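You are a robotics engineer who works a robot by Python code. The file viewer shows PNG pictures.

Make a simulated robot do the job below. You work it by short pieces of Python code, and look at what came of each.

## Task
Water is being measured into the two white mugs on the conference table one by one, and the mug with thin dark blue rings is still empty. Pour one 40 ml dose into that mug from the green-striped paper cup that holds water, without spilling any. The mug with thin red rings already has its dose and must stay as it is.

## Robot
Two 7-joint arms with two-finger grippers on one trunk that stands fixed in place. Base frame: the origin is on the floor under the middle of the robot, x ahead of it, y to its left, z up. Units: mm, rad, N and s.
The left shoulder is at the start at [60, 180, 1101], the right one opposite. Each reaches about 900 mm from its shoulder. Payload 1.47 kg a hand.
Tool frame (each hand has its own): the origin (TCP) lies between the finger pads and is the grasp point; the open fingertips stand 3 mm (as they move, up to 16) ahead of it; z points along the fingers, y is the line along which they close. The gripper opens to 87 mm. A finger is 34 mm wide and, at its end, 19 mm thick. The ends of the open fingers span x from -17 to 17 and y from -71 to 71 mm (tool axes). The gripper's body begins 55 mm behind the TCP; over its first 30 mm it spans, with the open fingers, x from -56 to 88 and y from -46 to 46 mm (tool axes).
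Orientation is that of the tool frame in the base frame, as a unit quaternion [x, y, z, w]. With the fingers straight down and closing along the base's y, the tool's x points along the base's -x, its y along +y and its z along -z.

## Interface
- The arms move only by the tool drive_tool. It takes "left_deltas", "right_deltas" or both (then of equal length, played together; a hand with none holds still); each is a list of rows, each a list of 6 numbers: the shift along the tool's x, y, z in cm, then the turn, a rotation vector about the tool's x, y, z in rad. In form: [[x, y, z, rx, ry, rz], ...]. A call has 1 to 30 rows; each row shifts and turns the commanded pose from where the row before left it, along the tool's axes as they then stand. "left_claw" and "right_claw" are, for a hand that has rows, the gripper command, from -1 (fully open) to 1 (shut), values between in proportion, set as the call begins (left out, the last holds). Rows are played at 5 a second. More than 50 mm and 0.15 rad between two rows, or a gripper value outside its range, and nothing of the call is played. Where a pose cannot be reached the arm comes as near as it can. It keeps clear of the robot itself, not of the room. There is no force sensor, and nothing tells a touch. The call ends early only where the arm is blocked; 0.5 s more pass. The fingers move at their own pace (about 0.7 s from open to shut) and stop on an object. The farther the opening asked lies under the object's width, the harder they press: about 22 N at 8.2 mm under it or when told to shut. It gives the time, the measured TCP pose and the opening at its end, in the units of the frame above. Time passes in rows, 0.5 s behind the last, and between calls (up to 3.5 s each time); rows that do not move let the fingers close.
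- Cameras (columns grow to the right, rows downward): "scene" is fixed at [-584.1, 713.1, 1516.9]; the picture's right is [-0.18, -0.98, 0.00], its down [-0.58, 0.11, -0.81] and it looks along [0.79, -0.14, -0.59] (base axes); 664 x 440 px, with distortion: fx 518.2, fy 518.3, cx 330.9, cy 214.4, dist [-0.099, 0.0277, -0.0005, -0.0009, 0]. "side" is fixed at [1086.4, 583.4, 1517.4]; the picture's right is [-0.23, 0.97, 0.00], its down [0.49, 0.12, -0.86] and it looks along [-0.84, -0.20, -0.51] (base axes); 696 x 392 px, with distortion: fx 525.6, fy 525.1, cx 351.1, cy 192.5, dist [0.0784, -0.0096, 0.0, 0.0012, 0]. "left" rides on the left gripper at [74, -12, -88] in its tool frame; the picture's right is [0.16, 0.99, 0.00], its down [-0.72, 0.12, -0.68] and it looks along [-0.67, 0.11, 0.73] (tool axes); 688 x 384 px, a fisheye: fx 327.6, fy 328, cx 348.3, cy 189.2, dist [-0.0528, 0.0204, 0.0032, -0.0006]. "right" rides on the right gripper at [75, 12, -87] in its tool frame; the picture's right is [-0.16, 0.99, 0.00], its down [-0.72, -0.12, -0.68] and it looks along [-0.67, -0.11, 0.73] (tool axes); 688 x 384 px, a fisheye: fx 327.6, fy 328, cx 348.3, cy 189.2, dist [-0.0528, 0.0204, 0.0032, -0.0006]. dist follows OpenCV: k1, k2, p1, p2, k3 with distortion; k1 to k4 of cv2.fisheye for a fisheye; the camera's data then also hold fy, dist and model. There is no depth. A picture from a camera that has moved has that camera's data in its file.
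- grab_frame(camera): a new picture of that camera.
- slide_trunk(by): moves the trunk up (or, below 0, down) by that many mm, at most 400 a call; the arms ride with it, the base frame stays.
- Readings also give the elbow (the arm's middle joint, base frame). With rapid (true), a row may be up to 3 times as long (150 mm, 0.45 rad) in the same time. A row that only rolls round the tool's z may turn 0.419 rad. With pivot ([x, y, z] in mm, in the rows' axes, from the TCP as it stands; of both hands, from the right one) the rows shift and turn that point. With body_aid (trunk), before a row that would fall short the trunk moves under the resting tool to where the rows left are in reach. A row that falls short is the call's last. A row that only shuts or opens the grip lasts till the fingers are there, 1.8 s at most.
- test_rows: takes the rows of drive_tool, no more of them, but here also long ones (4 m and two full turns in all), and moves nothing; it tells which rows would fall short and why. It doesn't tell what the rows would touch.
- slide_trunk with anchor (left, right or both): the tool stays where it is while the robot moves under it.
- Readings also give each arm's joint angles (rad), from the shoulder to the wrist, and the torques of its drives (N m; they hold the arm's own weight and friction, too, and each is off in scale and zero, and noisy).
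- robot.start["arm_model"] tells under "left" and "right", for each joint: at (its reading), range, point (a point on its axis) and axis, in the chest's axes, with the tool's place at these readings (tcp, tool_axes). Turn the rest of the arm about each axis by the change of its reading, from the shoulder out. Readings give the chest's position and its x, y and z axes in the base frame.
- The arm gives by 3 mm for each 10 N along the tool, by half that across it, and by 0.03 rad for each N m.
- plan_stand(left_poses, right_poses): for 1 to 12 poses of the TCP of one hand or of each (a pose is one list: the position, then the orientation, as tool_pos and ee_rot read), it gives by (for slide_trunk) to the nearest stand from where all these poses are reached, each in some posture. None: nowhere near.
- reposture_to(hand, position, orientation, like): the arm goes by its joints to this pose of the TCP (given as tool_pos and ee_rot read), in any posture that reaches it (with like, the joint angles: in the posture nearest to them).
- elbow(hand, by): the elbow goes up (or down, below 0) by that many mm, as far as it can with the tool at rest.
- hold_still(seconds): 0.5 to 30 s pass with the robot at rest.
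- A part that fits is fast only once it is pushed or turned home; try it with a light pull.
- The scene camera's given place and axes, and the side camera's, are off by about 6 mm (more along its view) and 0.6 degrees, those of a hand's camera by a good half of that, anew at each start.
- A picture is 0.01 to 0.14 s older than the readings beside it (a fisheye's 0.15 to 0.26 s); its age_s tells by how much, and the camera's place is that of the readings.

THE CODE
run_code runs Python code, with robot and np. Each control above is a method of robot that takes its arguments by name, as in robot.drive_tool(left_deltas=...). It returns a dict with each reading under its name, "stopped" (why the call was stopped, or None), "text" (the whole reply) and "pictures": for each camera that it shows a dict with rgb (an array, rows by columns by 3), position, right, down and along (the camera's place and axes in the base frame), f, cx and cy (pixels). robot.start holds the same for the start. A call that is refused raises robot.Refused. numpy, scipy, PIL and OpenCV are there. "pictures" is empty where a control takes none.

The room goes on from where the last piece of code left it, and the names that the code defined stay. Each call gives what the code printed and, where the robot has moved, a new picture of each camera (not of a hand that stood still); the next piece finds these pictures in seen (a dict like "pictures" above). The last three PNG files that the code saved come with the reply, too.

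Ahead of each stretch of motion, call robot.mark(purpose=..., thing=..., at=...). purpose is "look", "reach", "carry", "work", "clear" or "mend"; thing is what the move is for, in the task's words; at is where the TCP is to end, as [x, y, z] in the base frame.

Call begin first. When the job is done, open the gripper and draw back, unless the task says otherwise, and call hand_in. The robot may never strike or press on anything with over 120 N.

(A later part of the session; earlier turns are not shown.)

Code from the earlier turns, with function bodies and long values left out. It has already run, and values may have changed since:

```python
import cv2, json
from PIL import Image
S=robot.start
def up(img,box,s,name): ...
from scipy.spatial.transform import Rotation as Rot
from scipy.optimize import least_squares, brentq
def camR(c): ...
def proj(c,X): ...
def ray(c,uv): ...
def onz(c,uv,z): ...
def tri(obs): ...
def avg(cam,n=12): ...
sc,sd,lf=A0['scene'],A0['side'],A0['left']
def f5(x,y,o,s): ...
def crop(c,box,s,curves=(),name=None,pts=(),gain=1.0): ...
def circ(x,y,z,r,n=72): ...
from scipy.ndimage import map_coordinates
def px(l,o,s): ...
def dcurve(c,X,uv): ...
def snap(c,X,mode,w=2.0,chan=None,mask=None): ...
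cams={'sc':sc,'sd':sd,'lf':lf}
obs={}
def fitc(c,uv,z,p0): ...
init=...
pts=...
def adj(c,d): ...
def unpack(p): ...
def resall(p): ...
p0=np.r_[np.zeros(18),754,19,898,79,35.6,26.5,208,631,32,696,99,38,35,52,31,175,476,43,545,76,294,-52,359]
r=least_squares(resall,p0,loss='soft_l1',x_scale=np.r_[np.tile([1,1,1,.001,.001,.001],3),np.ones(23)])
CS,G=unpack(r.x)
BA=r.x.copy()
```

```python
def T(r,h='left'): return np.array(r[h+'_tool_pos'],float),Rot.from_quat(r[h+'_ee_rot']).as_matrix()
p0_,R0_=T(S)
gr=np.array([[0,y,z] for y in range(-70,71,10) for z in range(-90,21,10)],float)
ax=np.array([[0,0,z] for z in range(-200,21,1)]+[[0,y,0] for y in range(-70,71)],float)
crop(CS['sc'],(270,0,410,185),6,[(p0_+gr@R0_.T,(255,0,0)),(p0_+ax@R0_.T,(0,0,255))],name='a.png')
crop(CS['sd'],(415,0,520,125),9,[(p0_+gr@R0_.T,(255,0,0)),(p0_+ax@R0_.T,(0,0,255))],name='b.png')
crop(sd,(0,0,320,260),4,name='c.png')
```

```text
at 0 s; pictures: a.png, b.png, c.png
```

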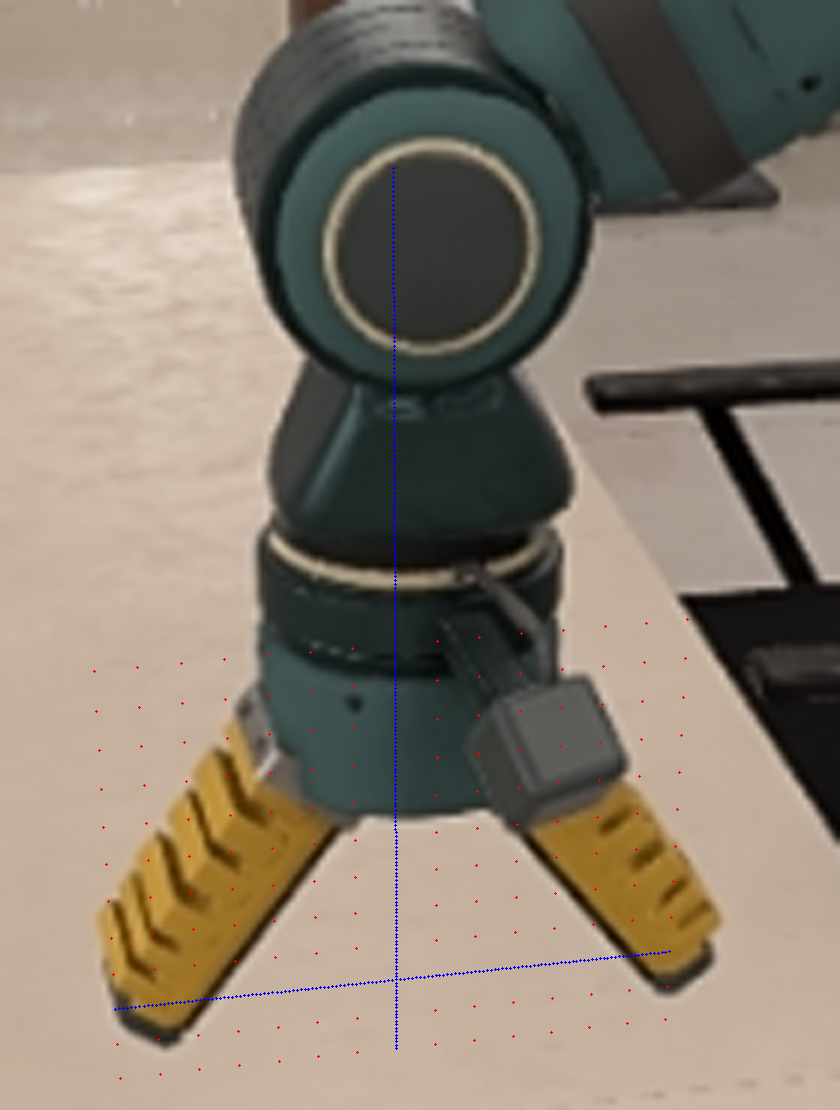

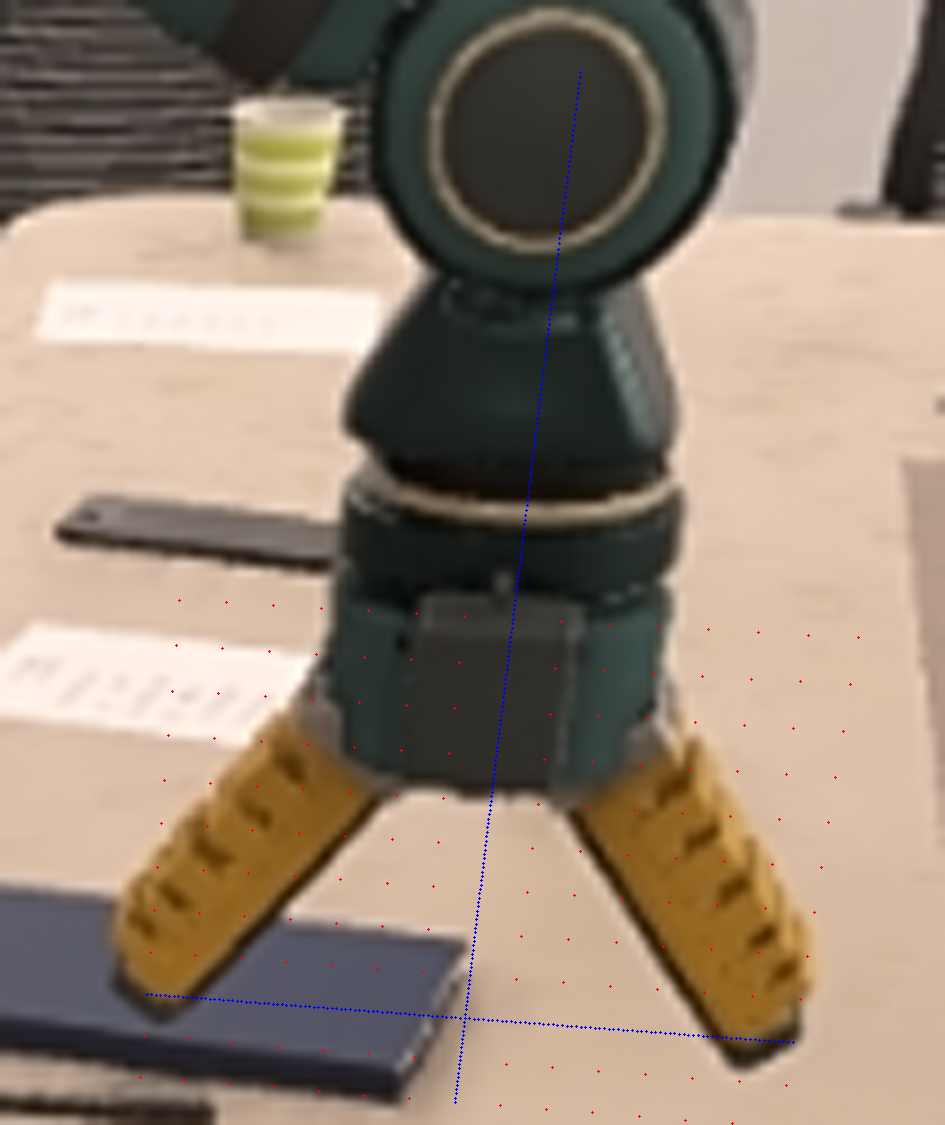

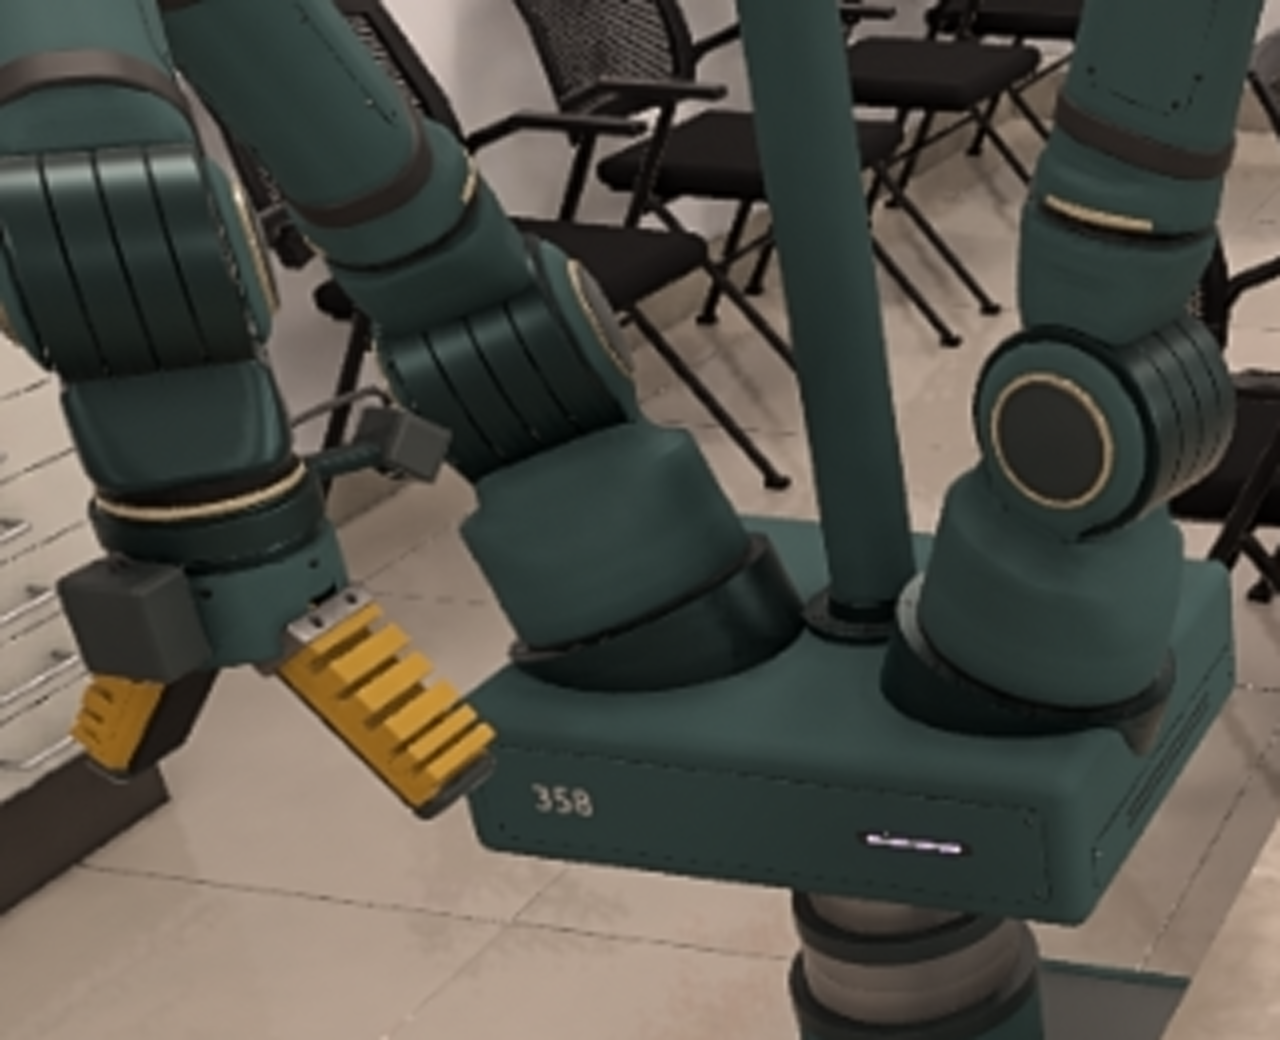

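```python
crop(lf,(95,100,295,330),5,name='a.png',gain=1.6)
crop(lf,(400,140,600,370),5,name='b.png',gain=1.6)
def onx_tool(c,uv,xv,p,R):
    r=ray(c,uv)@R; o=(c['position']-p)@R
    t=(xv-o[0])/r[:,0]; return o+r*t[:,None]
# side camera sees the -x face
print('side pad edge',onx_tool(CS['sd'],px([(390,800),(175,1012),(160,1020),(112,985),(565,810),(735,1060),(800,1040)],(415,0),9),-17,p0_,R0_).round(1))
print('side box',onx_tool(CS['sd'],px([(425,630),(575,640),(405,780),(560,790)],(415,0),9),-56,p0_,R0_).round(1))
print('scene pad edge',onx_tool(CS['sc'],px([(338,830),(180,1035),(165,1045),(520,830),(660,990)],(270,0),6),17,p0_,R0_).round(1))
```

```text
side pad edge [[-17.  -20.8 -54.6]
 [-17.  -62.3  -3. ]
 [-17.  -65.5  -0.9]
 [-17.  -76.6  -8.2]
 [-17.   15.5 -54.9]
 [-17.   57.6  -1.7]
 [-17.   70.3  -7.3]]
side box [[ -56.   -16.7 -103.9]
 [ -56.    12.7 -103.6]
 [ -56.   -17.4  -72.6]
 [ -56.    13.5  -72.6]]
scene pad edge [[ 17.   17.  -52.3]
 [ 17.   56.3  -1.1]
 [ 17.   60.1   1.3]
 [ 17.  -26.6 -47.7]
 [ 17.  -63.    0.5]]
at 0 s; pictures: a.png, b.png
```

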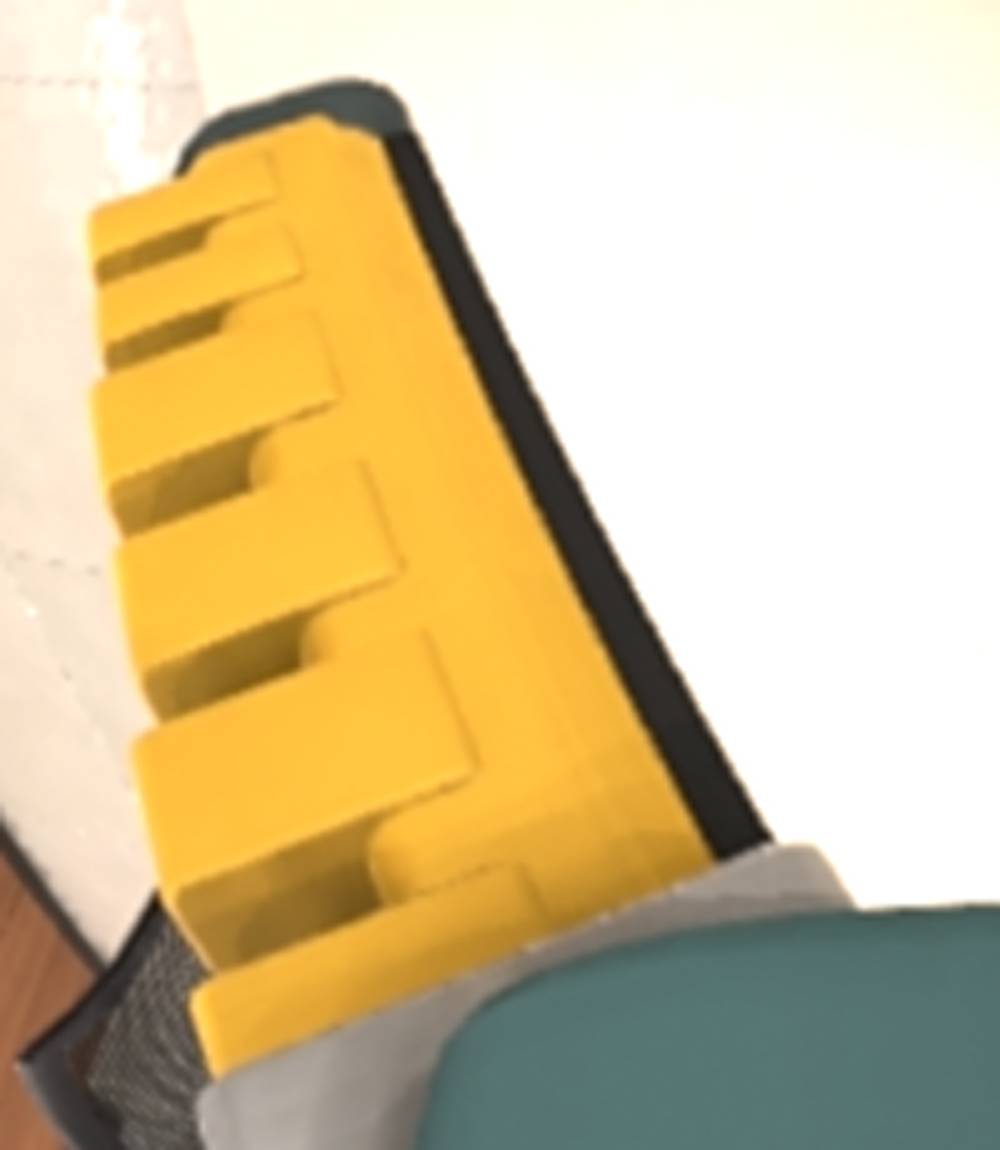

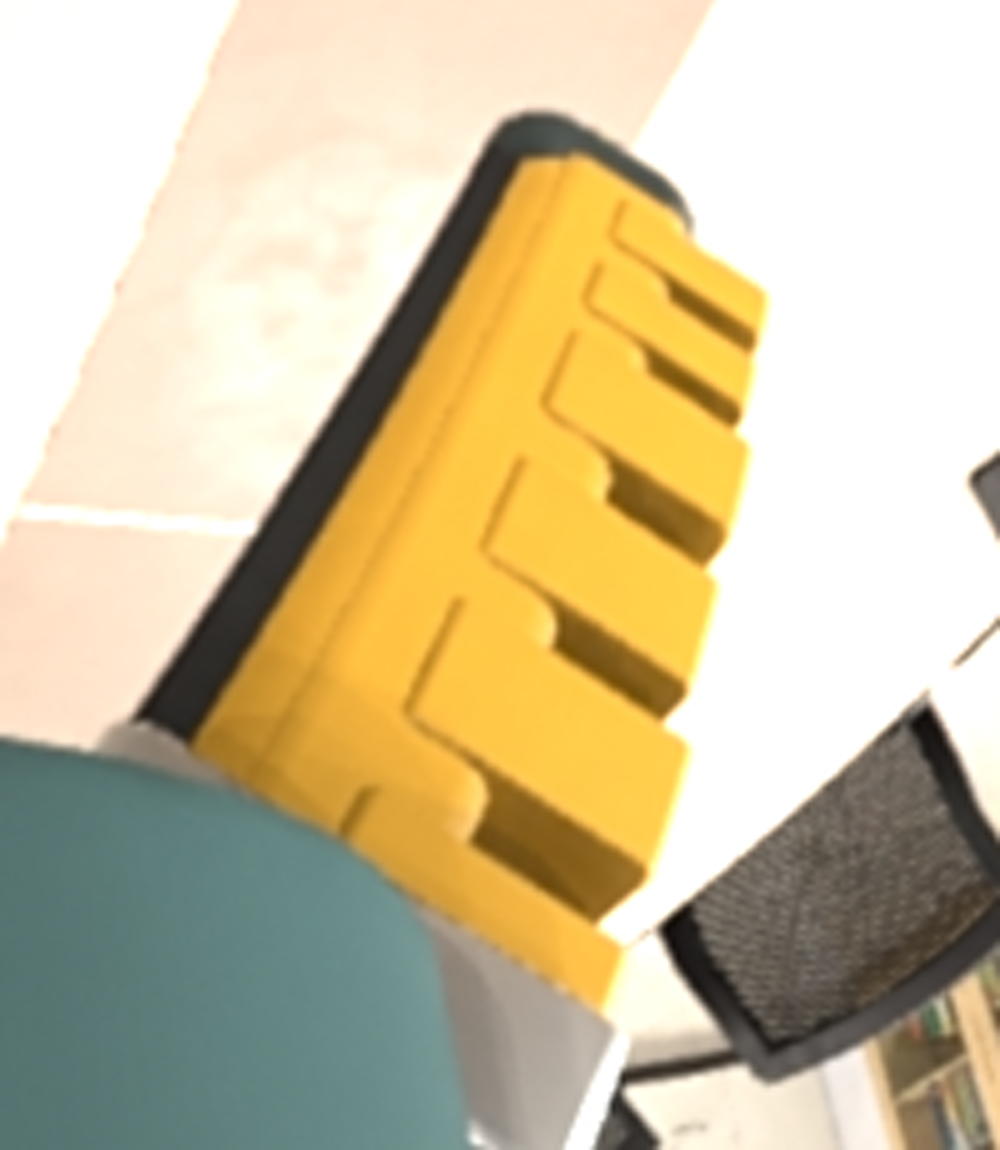

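```python
AM=S['arm_model']['left']; chest=np.array(S['chest position'])
def fk(q,ch=None):
    ch=chest if ch is None else np.array(ch)
    R=np.eye(3); t=np.zeros(3); P_=[];Ax=[]
    for i in range(7):
        a=np.array(AM['axis'][i]); a=a/np.linalg.norm(a); p=np.array(AM['point'][i])
        P_.append(R@p+t+ch); Ax.append(R@a)
        Ri=Rot.from_rotvec(a*(q[i]-AM['at'][i])).as_matrix()
        t=R@(p-Ri@p)+t; R=R@Ri
    return R@np.array(AM['tcp'])+t+ch, R@np.array(AM['tool_axes']).T, np.array(P_), np.array(Ax)
def ik(q,p,R):
    q=np.array(q,float)
    for it in range(60):
        pp,RR,P_,Ax=fk(q); e=np.r_[(p-pp)/300,Rot.from_matrix(R@RR.T).as_rotvec()]
        if np.linalg.norm(e)<1e-5: break
        J=np.vstack([np.cross(Ax,pp-P_).T/300,Ax.T]); q+=J.T@np.linalg.solve(J@J.T+1e-4*np.eye(6),e)
    return q,np.linalg.norm(e)
def ori(phi,al):
    f,a=np.radians(phi),np.radians(al)
    z=np.array([np.cos(f)*np.cos(a),np.sin(f)*np.cos(a),-np.sin(a)]); x=np.array([np.cos(f)*np.sin(a),np.sin(f)*np.sin(a),np.cos(a)])
    return np.c_[x,np.cross(z,x),z]
def hv(phi): return np.array([np.cos(np.radians(phi)),np.sin(np.radians(phi)),0])
UP=np.array([0,0,1.])
def rows(p,R,poses):
    out=[]
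    for p2,R2 in poses:
        out.append([float(v) for v in np.r_[R.T@(p2-p)/10,Rot.from_matrix(R.T@R2).as_rotvec()]]); p,R=p2,R2
    return out
ZT=754.3; CUP=np.array([18.6,896.4,ZT]); BLUE=np.array([206.3,629.8,ZT]); RED=np.array([28.9,695.2,ZT])
def mugpts(c,hd):
    X=[circ(c[0],c[1],ZT+h,41,36) for h in (10,30,50,70,85,99)]
    for r_,h in ((50,88),(62,88),(73,80),(75,60),(72,30)): X.append([c+hv(hd)*r_+UP*h])
    return np.vstack(X)
MB=mugpts(BLUE,-19.5); MR=mugpts(RED,91)
def segd(X,a,b):
    t=np.clip((X-a)@(b-a)/((b-a)@(b-a)),0,1); return np.linalg.norm(X-a-t[:,None]*(b-a),axis=1).min()
def boxd(L,lo,hi): return np.linalg.norm(np.maximum(0,np.maximum(np.array(lo)-L,L-np.array(hi))),axis=1).min()
def clear(q,X):
    p,R,P_,Ax=fk(q); L=(X-p)@R
    return min(segd(X,P_[5],P_[3])-50, np.linalg.norm(X-P_[5],axis=1).min()-66, segd(X,P_[5],p-R[:,2]*90)-45,
               boxd(L,(-56,-18,-105),(0,18,-70)),boxd(L,(-37,-46,-90),(37,46,-55)),boxd(L,(-17,-73,-55),(17,73,12)))
def ease(n): 
    t=np.arange(1,n+1)/n; return t*t*(3-2*t)
q0=np.array(S['left_joint angles'])
for phi,php in ((125,110),(130,120),(135,135),(130,100)):
    Rg=ori(phi,15); pg=CUP+UP*47-hv(phi)*5; pre=pg-hv(phi)*60+UP*70
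    q=q0.copy(); cl=[]
    for s in ease(20):
        q,e=ik(q,p0_+(pre-p0_)*s,ori(180+(phi-180)*s,90+(15-90)*s)); cl.append((clear(q,MB),clear(q,MR)))
    print(phi,'pre',q.round(2),np.min(cl,0).round())
    cl=[]
    for s in ease(8):
        q,e=ik(q,pre+(pg-pre)*s,Rg); cl.append((clear(q,MB),clear(q,MR)))
    print('  grasp',q.round(2),np.min(cl,0).round(),fk(q)[2][3].round())
    pc=BLUE-hv(php)*70+UP*170
    for s in ease(20): q,e=ik(q,pg+UP*120+(pc-pg-UP*120)*s,ori(phi+(php-phi)*s,15))
    print('  carry',q.round(2))
    for th in range(2,62,2):
        Rt=ori(php,15+th); lip=BLUE-hv(php)*12+UP*131
        q,e=ik(q,lip-Rt@(Rg.T@(hv(phi)*41+UP*32)),Rt)
        if th%10==0: print('   ',th,q.round(2),round(clear(q,MB)))
```

```text
125 pre [ 1.17  0.84 -0.31  1.56 -2.12  0.93 -0.27] [10. 22.]
  grasp [ 1.29  1.08 -0.31  1.22 -2.1   0.84 -0.32] [4. 2.] [ 143.  536. 1120.]
  carry [ 0.7   0.62 -0.11  2.35 -2.02  1.5  -0.01]
    10 [ 0.79  0.7  -0.11  2.28 -2.1   1.32  0.01] 7
    20 [ 0.82  0.58 -0.07  2.31 -2.08  1.13 -0.09] 14
    30 [ 0.86  0.46 -0.05  2.32 -2.02  0.91 -0.22] 21
    40 [ 0.9   0.37 -0.05  2.29 -1.88  0.69 -0.42] 29
    50 [ 0.95  0.3  -0.06  2.25 -1.59  0.49 -0.76] 36
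    60 [ 1.08  0.27  0.02  2.18 -1.08  0.41 -1.32] 43
130 pre [ 1.15  0.87 -0.33  1.48 -1.96  0.94 -0.37] [12. 25.]
  grasp [ 1.28  1.11 -0.32  1.15 -1.94  0.85 -0.43] [ 6. 12.] [ 148.  535. 1111.]
  carry [ 0.64  0.64 -0.13  2.22 -1.8   1.47 -0.08]
    10 [ 0.73  0.72 -0.12  2.17 -1.86  1.29 -0.05] 6
    20 [ 0.78  0.6  -0.08  2.2  -1.84  1.12 -0.15] 14
    30 [ 0.83  0.5  -0.05  2.22 -1.78  0.93 -0.28] 21
    40 [ 0.89  0.4  -0.03  2.21 -1.65  0.75 -0.47] 29
    50 [ 0.97  0.34  0.    2.17 -1.41  0.59 -0.76] 36
    60 [ 1.11  0.29  0.09  2.12 -1.03  0.5  -1.19] 43
135 pre [ 1.14  0.9  -0.33  1.4  -1.81  0.97 -0.47] [18. 29.]
  grasp [ 1.27  1.14 -0.32  1.07 -1.78  0.89 -0.54] [13. 12.] [ 152.  534. 1101.]
  carry [ 0.62  0.69 -0.14  2.   -1.51  1.49 -0.21]
    10 [ 0.71  0.76 -0.11  1.97 -1.55  1.3  -0.18] 0
    20 [ 0.76  0.65 -0.07  2.01 -1.52  1.16 -0.25] 8
    30 [ 0.82  0.55 -0.02  2.04 -1.46  1.01 -0.36] 19
    40 [ 0.9   0.46  0.02  2.05 -1.36  0.86 -0.51] 29
    50 [ 1.    0.39  0.07  2.05 -1.19  0.72 -0.72] 36
    60 [ 1.13  0.34  0.15  2.03 -0.93  0.62 -1.02] 43
130 pre [ 1.15  0.87 -0.33  1.48 -1.96  0.94 -0.37] [12. 25.]
  grasp [ 1.28  1.11 -0.32  1.15 -1.94  0.85 -0.43] [ 6. 12.] [ 148.  535. 1111.]
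  carry [ 0.72  0.6  -0.18  2.47 -2.26  1.53  0.07]
    10 [ 0.8   0.69 -0.17  2.38 -2.34  1.35  0.08] 7
    20 [ 0.82  0.56 -0.15  2.41 -2.34  1.12 -0.01] 14
    30 [ 0.85  0.44 -0.15  2.4  -2.3   0.87 -0.14] 21
    40 [ 0.86  0.34 -0.17  2.37 -2.17  0.61 -0.32] 29
    50 [ 0.84  0.28 -0.24  2.31 -1.84  0.38 -0.7 ] 36
    60 [ 0.95  0.25 -0.17  2.22 -1.07  0.3  -1.51] 43
at 0 s; pictures: none, as the robot has not moved
```

```python
PHI=134; AL=15
Rg=ori(PHI,AL); pg=CUP+UP*47-hv(PHI)*6; pre=pg-hv(PHI)*38+UP*80
def bez(P,s):
    P=[np.array(p,float) for p in P]
    while len(P)>1: P=[a+(b-a)*s for a,b in zip(P[:-1],P[1:])]
    return P[0]
poses=[(bez([p0_,pre-hv(PHI)*45+UP*110,pre],s),ori(180+(PHI-180)*s,90+(AL-90)*s)) for s in ease(18)]
rw=rows(p0_,R0_,poses); a=np.array(rw)
print(np.linalg.norm(a[:,:3],axis=1).max(),np.linalg.norm(a[:,3:],axis=1).max())
q=q0.copy()
for p,R in poses+[(pre+(pg-pre)*s,Rg) for s in ease(6)]:
    q,e=ik(q,p,R); print(p.round(),q.round(2),round(clear(q,MB)),round(clear(q,MR)))
print(robot.test_rows(left_deltas=rw+rows(pre,Rg,[(pg,Rg)]))['text'])
```

```text
3.41722120333572 0.1274222734118328
[  69.  586. 1117.] [ 1.39 -0.17 -0.13  1.94 -0.06  1.02 -1.5 ] 264 252
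[  69.  599. 1111.] [ 1.39 -0.13 -0.11  1.91 -0.1   1.02 -1.49] 257 245
[  70.  618. 1100.] [ 1.39 -0.07 -0.1   1.87 -0.16  1.01 -1.47] 246 234
[  71.  642. 1087.] [ 1.38  0.   -0.08  1.81 -0.24  1.   -1.43] 234 220
[  72.  669. 1072.] [ 1.37  0.09 -0.06  1.74 -0.35  1.   -1.4 ] 220 203
[  72.  697. 1054.] [ 1.35  0.18 -0.06  1.66 -0.47  0.99 -1.36] 206 184
[  72.  726. 1035.] [ 1.32  0.27 -0.07  1.6  -0.59  0.98 -1.32] 194 164
[  71.  753. 1016.] [ 1.28  0.35 -0.1   1.54 -0.72  0.96 -1.27] 186 143
[ 70. 778. 996.] [ 1.25  0.44 -0.13  1.49 -0.86  0.94 -1.22] 180 123
[ 68. 800. 976.] [ 1.21  0.52 -0.18  1.45 -0.99  0.91 -1.15] 163 103
[ 65. 818. 957.] [ 1.18  0.6  -0.24  1.42 -1.13  0.87 -1.06] 150 85
[ 62. 833. 940.] [ 1.14  0.67 -0.3   1.41 -1.26  0.84 -0.96] 137 75
[ 59. 845. 923.] [ 1.11  0.73 -0.36  1.4  -1.39  0.82 -0.84] 113 69
[ 56. 853. 909.] [ 1.09  0.8  -0.42  1.39 -1.51  0.81 -0.72] 87 63
[ 54. 859. 898.] [ 1.08  0.85 -0.46  1.38 -1.6   0.81 -0.62] 65 56
[ 51. 862. 889.] [ 1.07  0.89 -0.49  1.38 -1.68  0.82 -0.53] 49 48
[ 50. 864. 883.] [ 1.06  0.92 -0.51  1.37 -1.73  0.82 -0.48] 38 43
[ 49. 865. 881.] [ 1.06  0.93 -0.52  1.37 -1.74  0.83 -0.46] 35 41
[ 47. 867. 875.] [ 1.07  0.94 -0.51  1.36 -1.74  0.83 -0.46] 32 36
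[ 42. 872. 861.] [ 1.09  0.99 -0.51  1.31 -1.74  0.82 -0.46] 27 27
[ 36. 878. 841.] [ 1.13  1.04 -0.5   1.25 -1.73  0.81 -0.46] 23 19
[ 30. 885. 822.] [ 1.16  1.1  -0.49  1.18 -1.71  0.8  -0.47] 25 26
[ 25. 890. 807.] [ 1.18  1.14 -0.49  1.12 -1.7   0.8  -0.49] 25 32
[ 23. 892. 801.] [ 1.19  1.16 -0.48  1.09 -1.7   0.8  -0.49] 23 31
every row is in reach
at 0 s; pictures: scene, side
```

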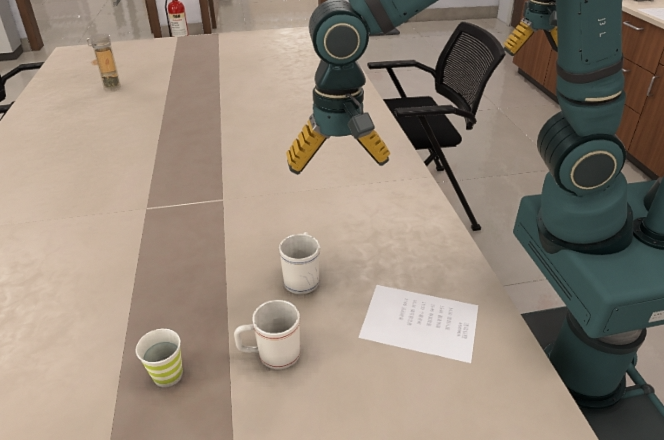

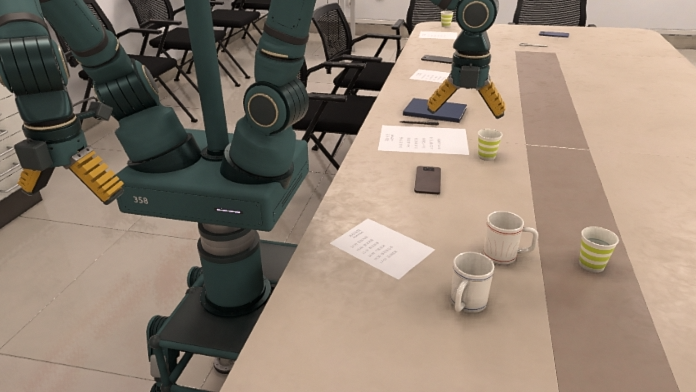

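```python
robot.mark(purpose='reach',thing='green-striped paper cup that holds water',at=[float(v) for v in pg.round()])
cmd=[p0_.copy(),R0_.copy()]
def show(r):
    p,R=T(r)
    print('t',r['time'],'stopped',r['stopped'],'pos',p,'err',(p-cmd[0]).round(1),'roterr deg (tool)',np.degrees(Rot.from_matrix(cmd[1].T@R).as_rotvec()).round(2),'grip',r['left_grip_width'])
    print(' q',r['left_joint angles'],'tau',r['left_joint torques'],'elbow',r['left_elbow'],'chest',r['chest position'])
def go(poses,claw=None):
    global last
    kw=dict(left_deltas=rows(cmd[0],cmd[1],poses))
    if claw is not None: kw['left_claw']=float(claw)
    r=robot.drive_tool(**kw); cmd[0],cmd[1]=poses[-1][0].copy(),poses[-1][1].copy(); last=r; show(r); return r
r=go(poses,-1)
```

```text
t 4.1 stopped None pos [ 48.4 864.2 879.4] err [-0.8 -0.5 -1.9] roterr deg (tool) [ 0.31  0.06 -0.2 ] grip 86.7
 q [1.038, 0.939, -0.557, 1.374, -1.712, 0.812, -0.457] tau [-2.11, -24.01, -4.22, -5.1, -0.37, 1.25, 0.02] elbow [201.2, 504.7, 1183.6] chest [30.6, -0.3, 1101.5]
at 4 s; pictures: scene, left, side
```

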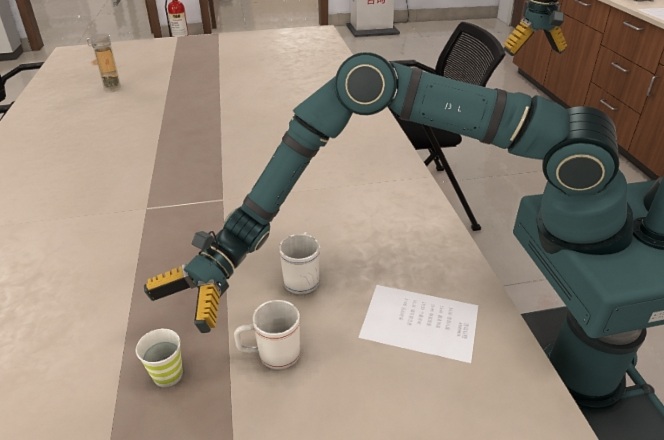

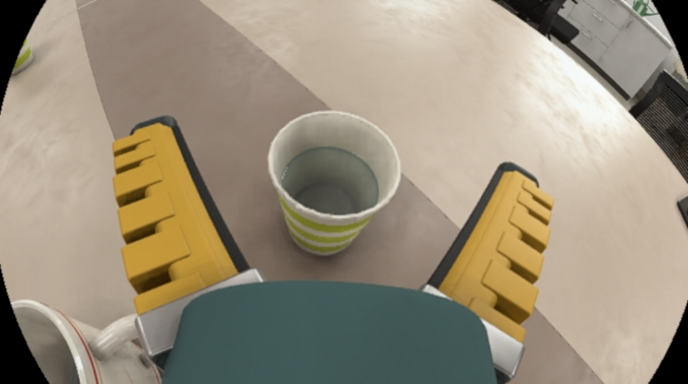

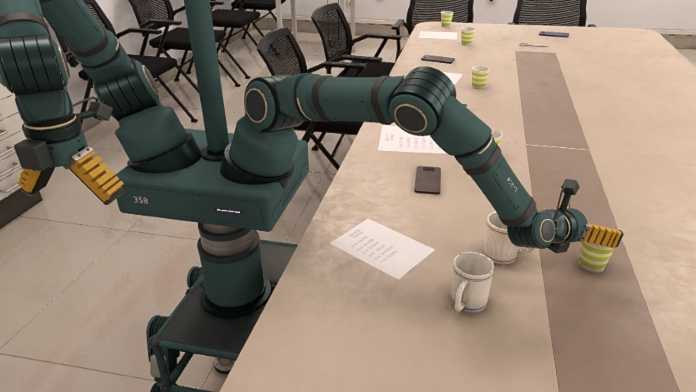

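```python
l1,_=avg('left',8); r1=last
print(l1['position'],seen['left']['position'])
cv=[(circ(CUP[0],CUP[1],ZT+79.1,35.6),(255,0,0)),(circ(CUP[0],CUP[1],ZT+52.4,30.8),(0,0,255)),(circ(CUP[0],CUP[1],ZT,26.4),(255,0,255))]
crop(l1,(255,100,415,265),7,cv,name='a.png')
crop(l1,(255,100,415,265),7,name='b.png',gain=1.2)
```

```text
[ 87.2 809.7 974.1] [ 87.2 809.7 974.1]
at 4 s; pictures: a.png, b.png
```

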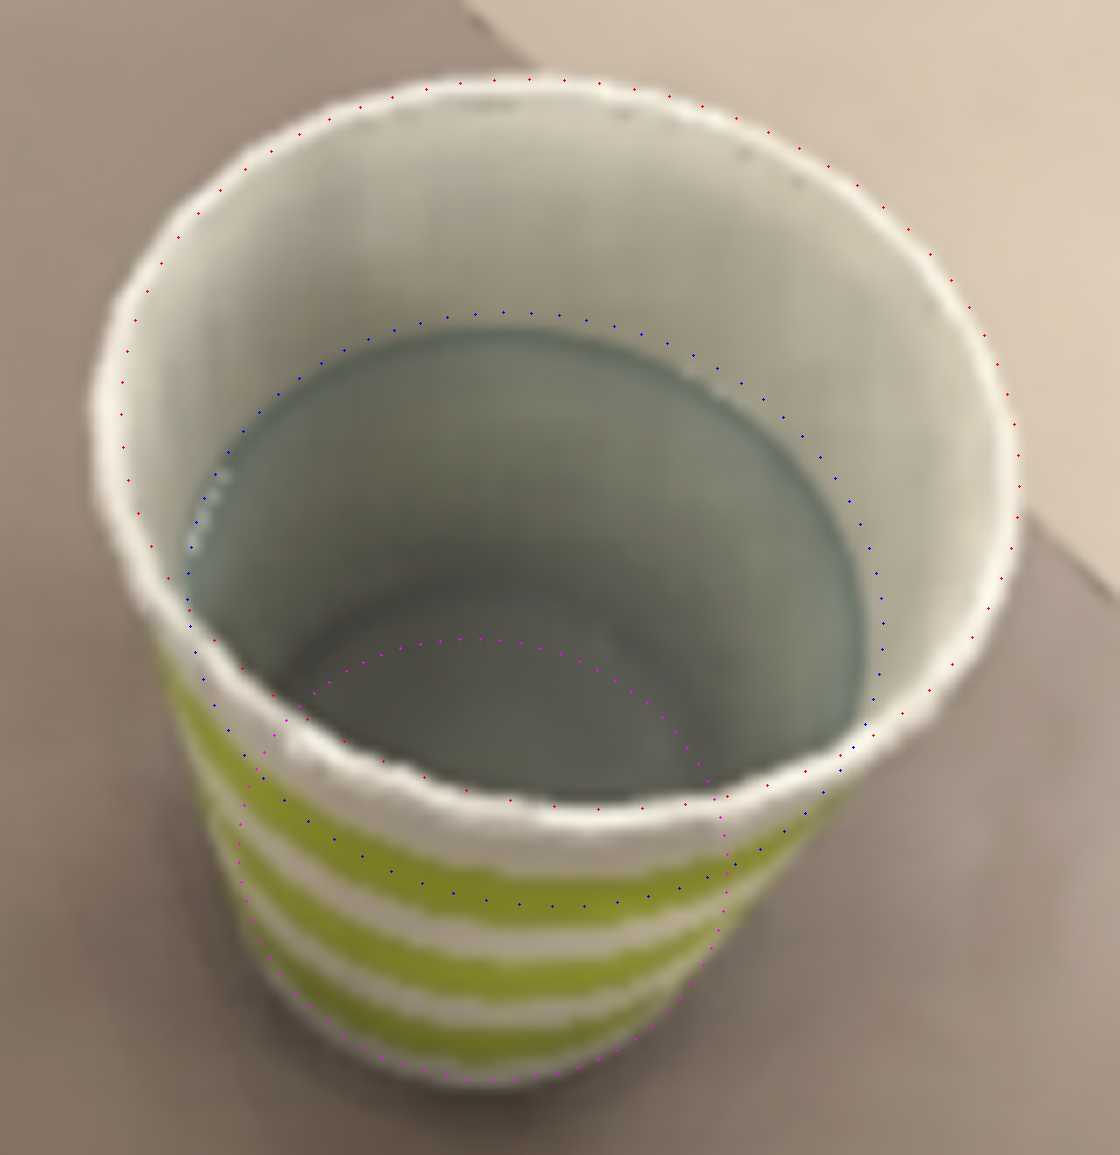

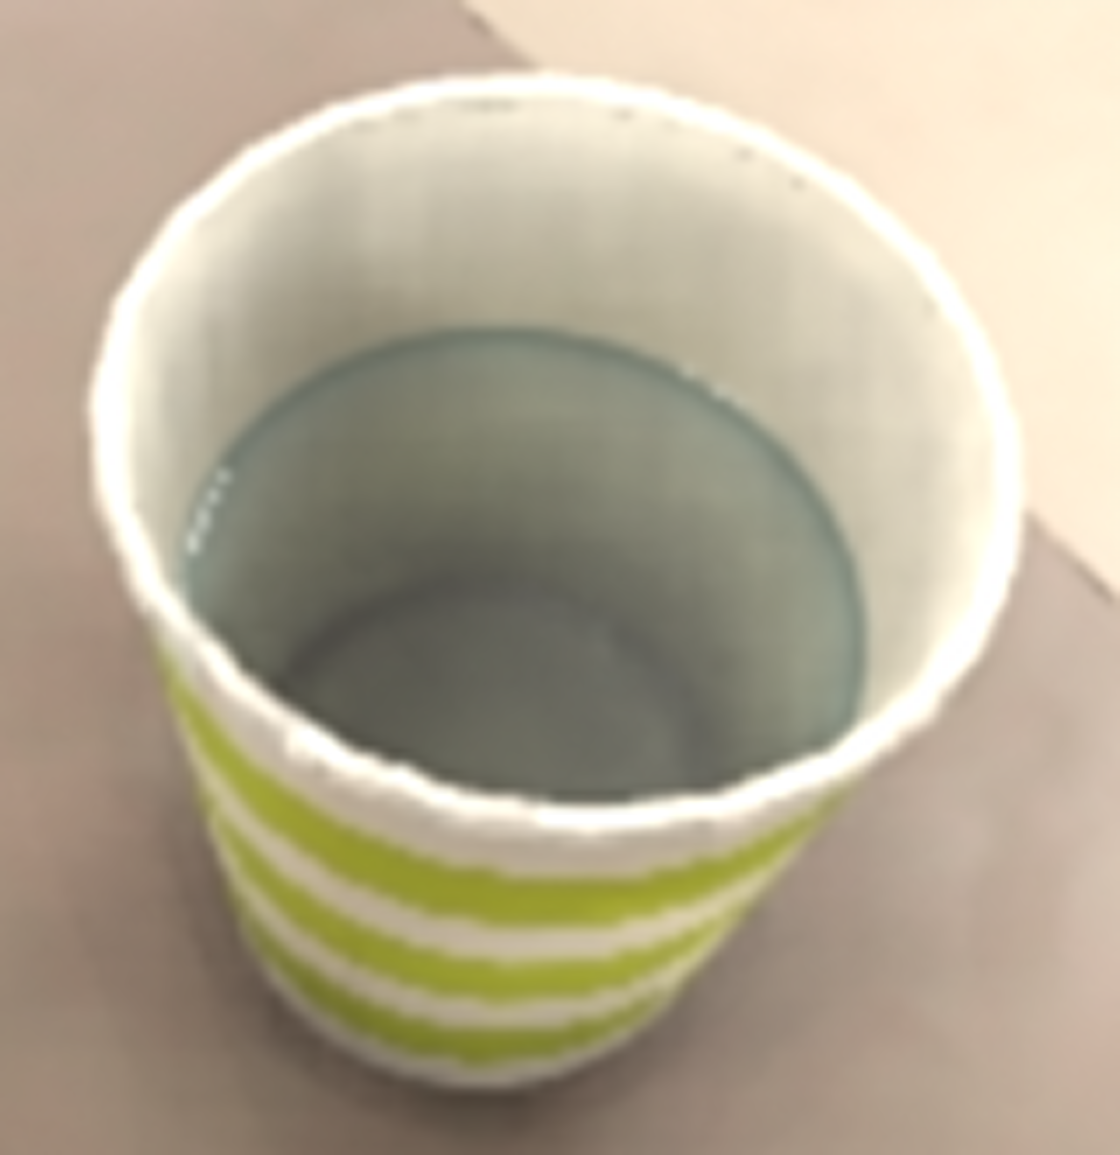

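```python
def adjt(c,d,R):  # mount error in tool axes
    return adj(c,np.r_[R@d[:3],R@d[3:6]])
views={'lf':(lf,R0_),'l1':(l1,T(r1)[1])}
X=circ(17.8,895.7,ZT+79.1,35.8); obs['cuprim']['l1']=snap(l1,X,'ridge',3)
p=fitc(l1,obs['cuprim']['l1'],ZT+79.1,[18,896,35.6]); print(p)
obs['cuprim']['l1']=snap(l1,circ(p[0],p[1],ZT+79.1,p[2]),'ridge',2)
X=circ(p[0],p[1],ZT+52,30.4); uv=proj(l1,X); m=uv[:,1]<(183+ (uv[:,0]-282)*0.16)
obs['cupwater']['l1']=snap(l1,X,'up',2.5,mask=m)
obs['cupbot']['l1']=px([(290,1008),(350,1055),(420,1083),(490,1091),(560,1080),(630,1045)],(255,100),7)
def unpack(p):
    cs={k:adj(cams[k],p[6*i:6*i+6]) for i,k in enumerate(['sc','sd'])}
    for k,(c,R) in views.items(): cs[k]=adjt(c,p[12:18],R)
    return cs,p[18:]
r=least_squares(resall,BA,loss='soft_l1',x_scale=np.r_[np.tile([1,1,1,.001,.001,.001],3),np.ones(23)])
print(r.x[:18].round(4).reshape(3,6)); print({a:float(b) for a,b in zip('zt,cx,cy,ch,cR,cr,bx,by,rx,ry,mh,mR,mr,wz,wr'.split(','),r.x[18:33].round(1))}, np.std(r.fun))
print(np.sqrt(np.diag(np.linalg.inv(r.jac.T@r.jac)))[18:33].round(1))
CS,G=unpack(r.x); BA=r.x.copy()
zt,cx_,cy_,ch,cR,cr,bx,by,rx,ry,mh,mR,mr,wz,wr=G[:15]
cv=[(circ(cx_,cy_,zt+ch,cR),(255,0,0)),(circ(cx_,cy_,zt+wz,wr),(0,0,255)),(circ(cx_,cy_,zt,cr),(255,0,255))]
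crop(CS['l1'],(255,100,415,265),7,cv,name='a.png',pts=[(obs['cupwater']['l1'],(255,255,0))])
# fingers' symmetry in the hand camera
p1,R1=T(r1)
print(onx_tool(CS['l1'],px([(415,132),(772,842)],(95,100),5),16,p1,R1).round(1),onx_tool(CS['l1'],px([(487,147),(135,717)],(400,140),5),16,p1,R1).round(1))
```

```text
[ 18.5496486  895.20492432  35.57628796]
[[ 1.8841e+00 -2.0789e+00 -3.7000e-03  7.2000e-03  4.2000e-03 -1.0400e-02]
 [ 1.1135e+00 -1.6493e+00  3.2960e+00 -4.2000e-03 -1.1000e-03 -3.9000e-03]
 [-4.0210e-01  1.0566e+00 -6.6700e-02  6.2000e-03  3.2000e-03 -5.2000e-03]]
{'zt': 754.1, 'cx': 18.8, 'cy': 896.1, 'ch': 79.2, 'cR': 35.6, 'cr': 26.6, 'bx': 206.5, 'by': 629.4, 'rx': 29.2, 'ry': 694.8, 'mh': 98.0, 'mR': 38.4, 'mr': 36.2, 'wz': 52.2, 'wr': 30.2} 0.5058944961300033
[1.5 0.9 1.9 0.8 0.1 0.4 1.2 1.8 0.9 1.9 0.8 0.1 0.6 0.9 0.3]
[[ 16.  -57.4  -4. ]
 [ 16.  -20.5 -52.4]] [[ 16.   54.2  -3.8]
 [ 16.   17.9 -51.8]]
at 4 s; pictures: a.png
```

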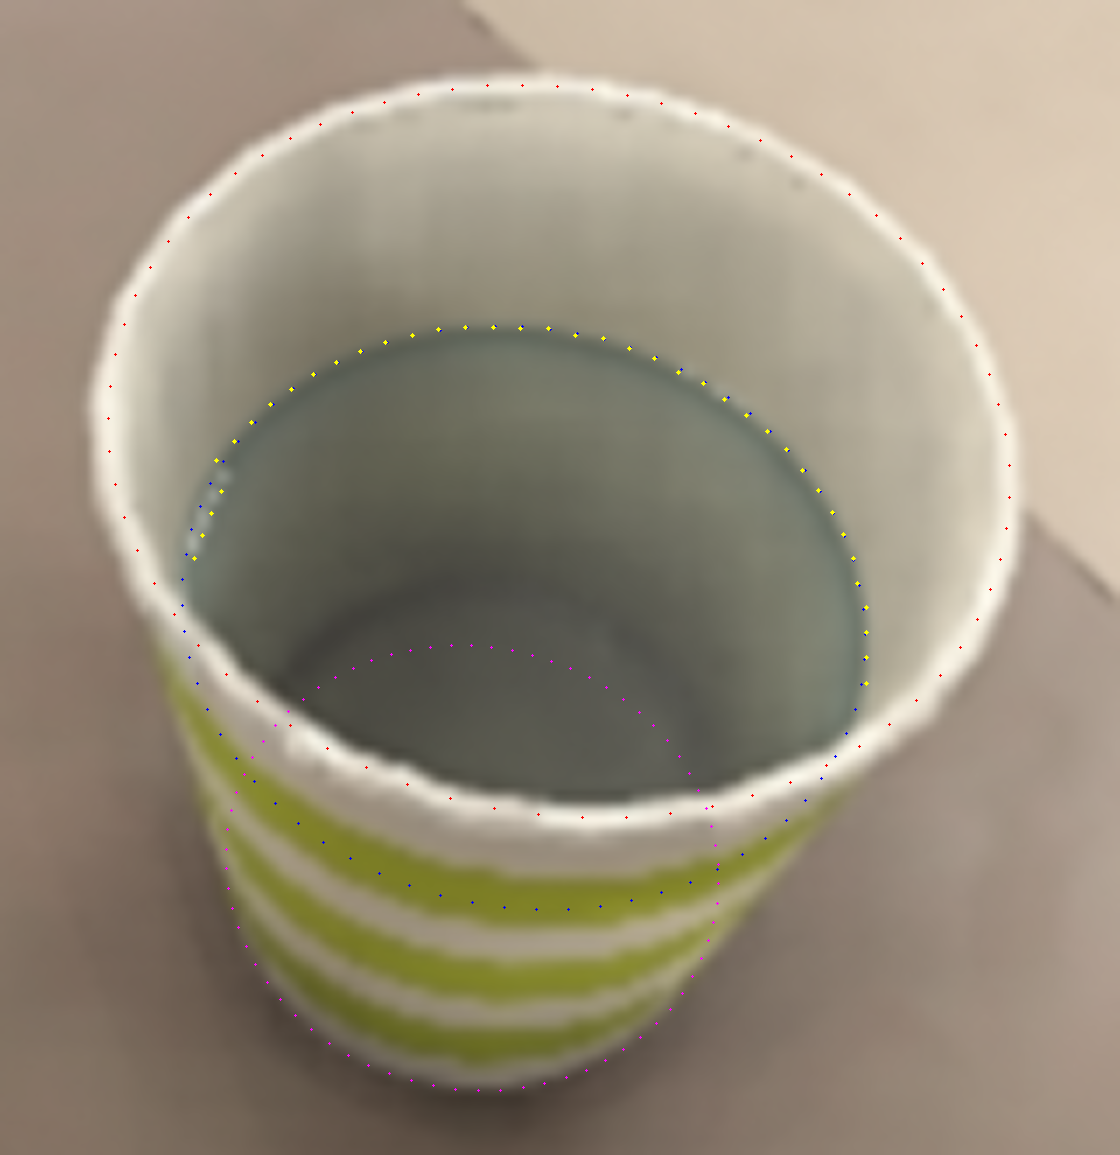

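```python
ZT=754.1; CUP=np.array([18.8,896.1,ZT]); BLUE=np.array([206.5,629.4,ZT]); RED=np.array([29.2,694.8,ZT])
pg=CUP+UP*46-hv(PHI)*6+Rg[:,1]*1.0
pgc=pg+np.array([0.5,0.3,1.8])
a=cmd[0].copy()
r=go([(bez([a,a+hv(PHI)*26-UP*30,pgc],s),Rg) for s in ease(8)])
print(pg)
```

```text
t 6.2 stopped None pos [ 24.5 891.2 800.5] err [ 0.3 -1.6 -1.4] roterr deg (tool) [ 0.07  0.1  -0.06] grip 86.7
 q [1.176, 1.162, -0.51, 1.093, -1.674, 0.787, -0.494] tau [-1.5, -25.73, -4.01, -5.25, -0.39, 1.16, -0.02] elbow [178.0, 526.4, 1095.7] chest [30.6, -0.3, 1101.5]
[ 23.68729002 892.47861957 800.1       ]
at 6 s; pictures: scene, left, side
```

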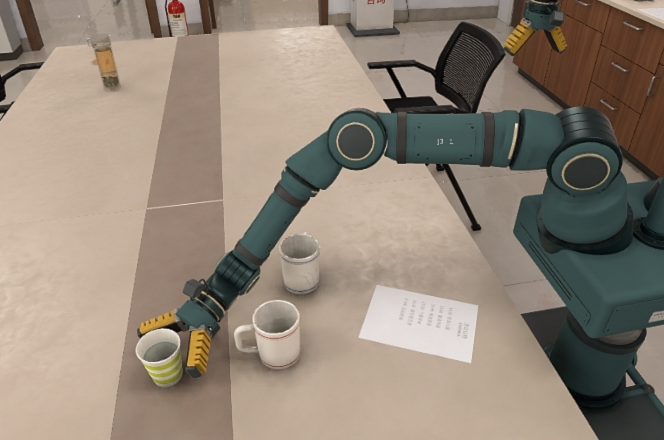

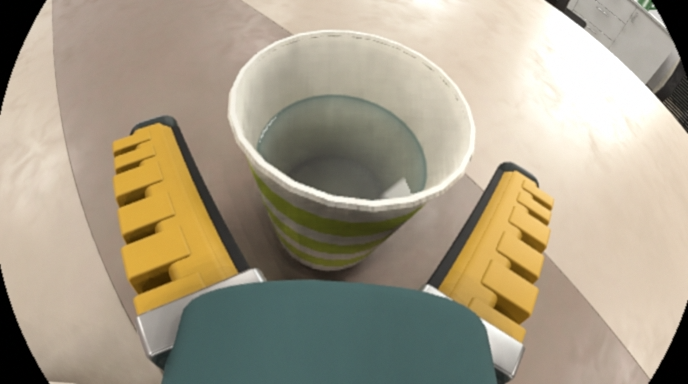

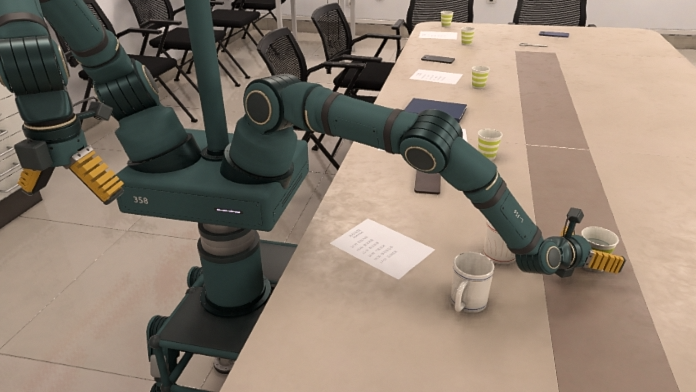

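```python
l2,_=avg('left',8); r2=last; p2,R2=T(r2)
views['l2']=(l2,R2); c2=adjt(l2,BA[12:18],R2)
obs['cuprim']['l2']=snap(c2,circ(cx_,cy_,zt+ch,cR),'ridge',5)
cv=[(circ(cx_,cy_,zt+ch,cR),(255,0,0)),(circ(cx_,cy_,zt+wz,wr),(0,0,255)),(circ(cx_,cy_,zt,cr),(255,0,255))]
crop(c2,(215,20,490,280),4,cv,name='a.png',pts=[(obs['cuprim']['l2'],(0,160,0))])
crop(c2,(215,20,490,280),4,name='b.png')
```

```text
at 6 s; pictures: a.png, b.png
```

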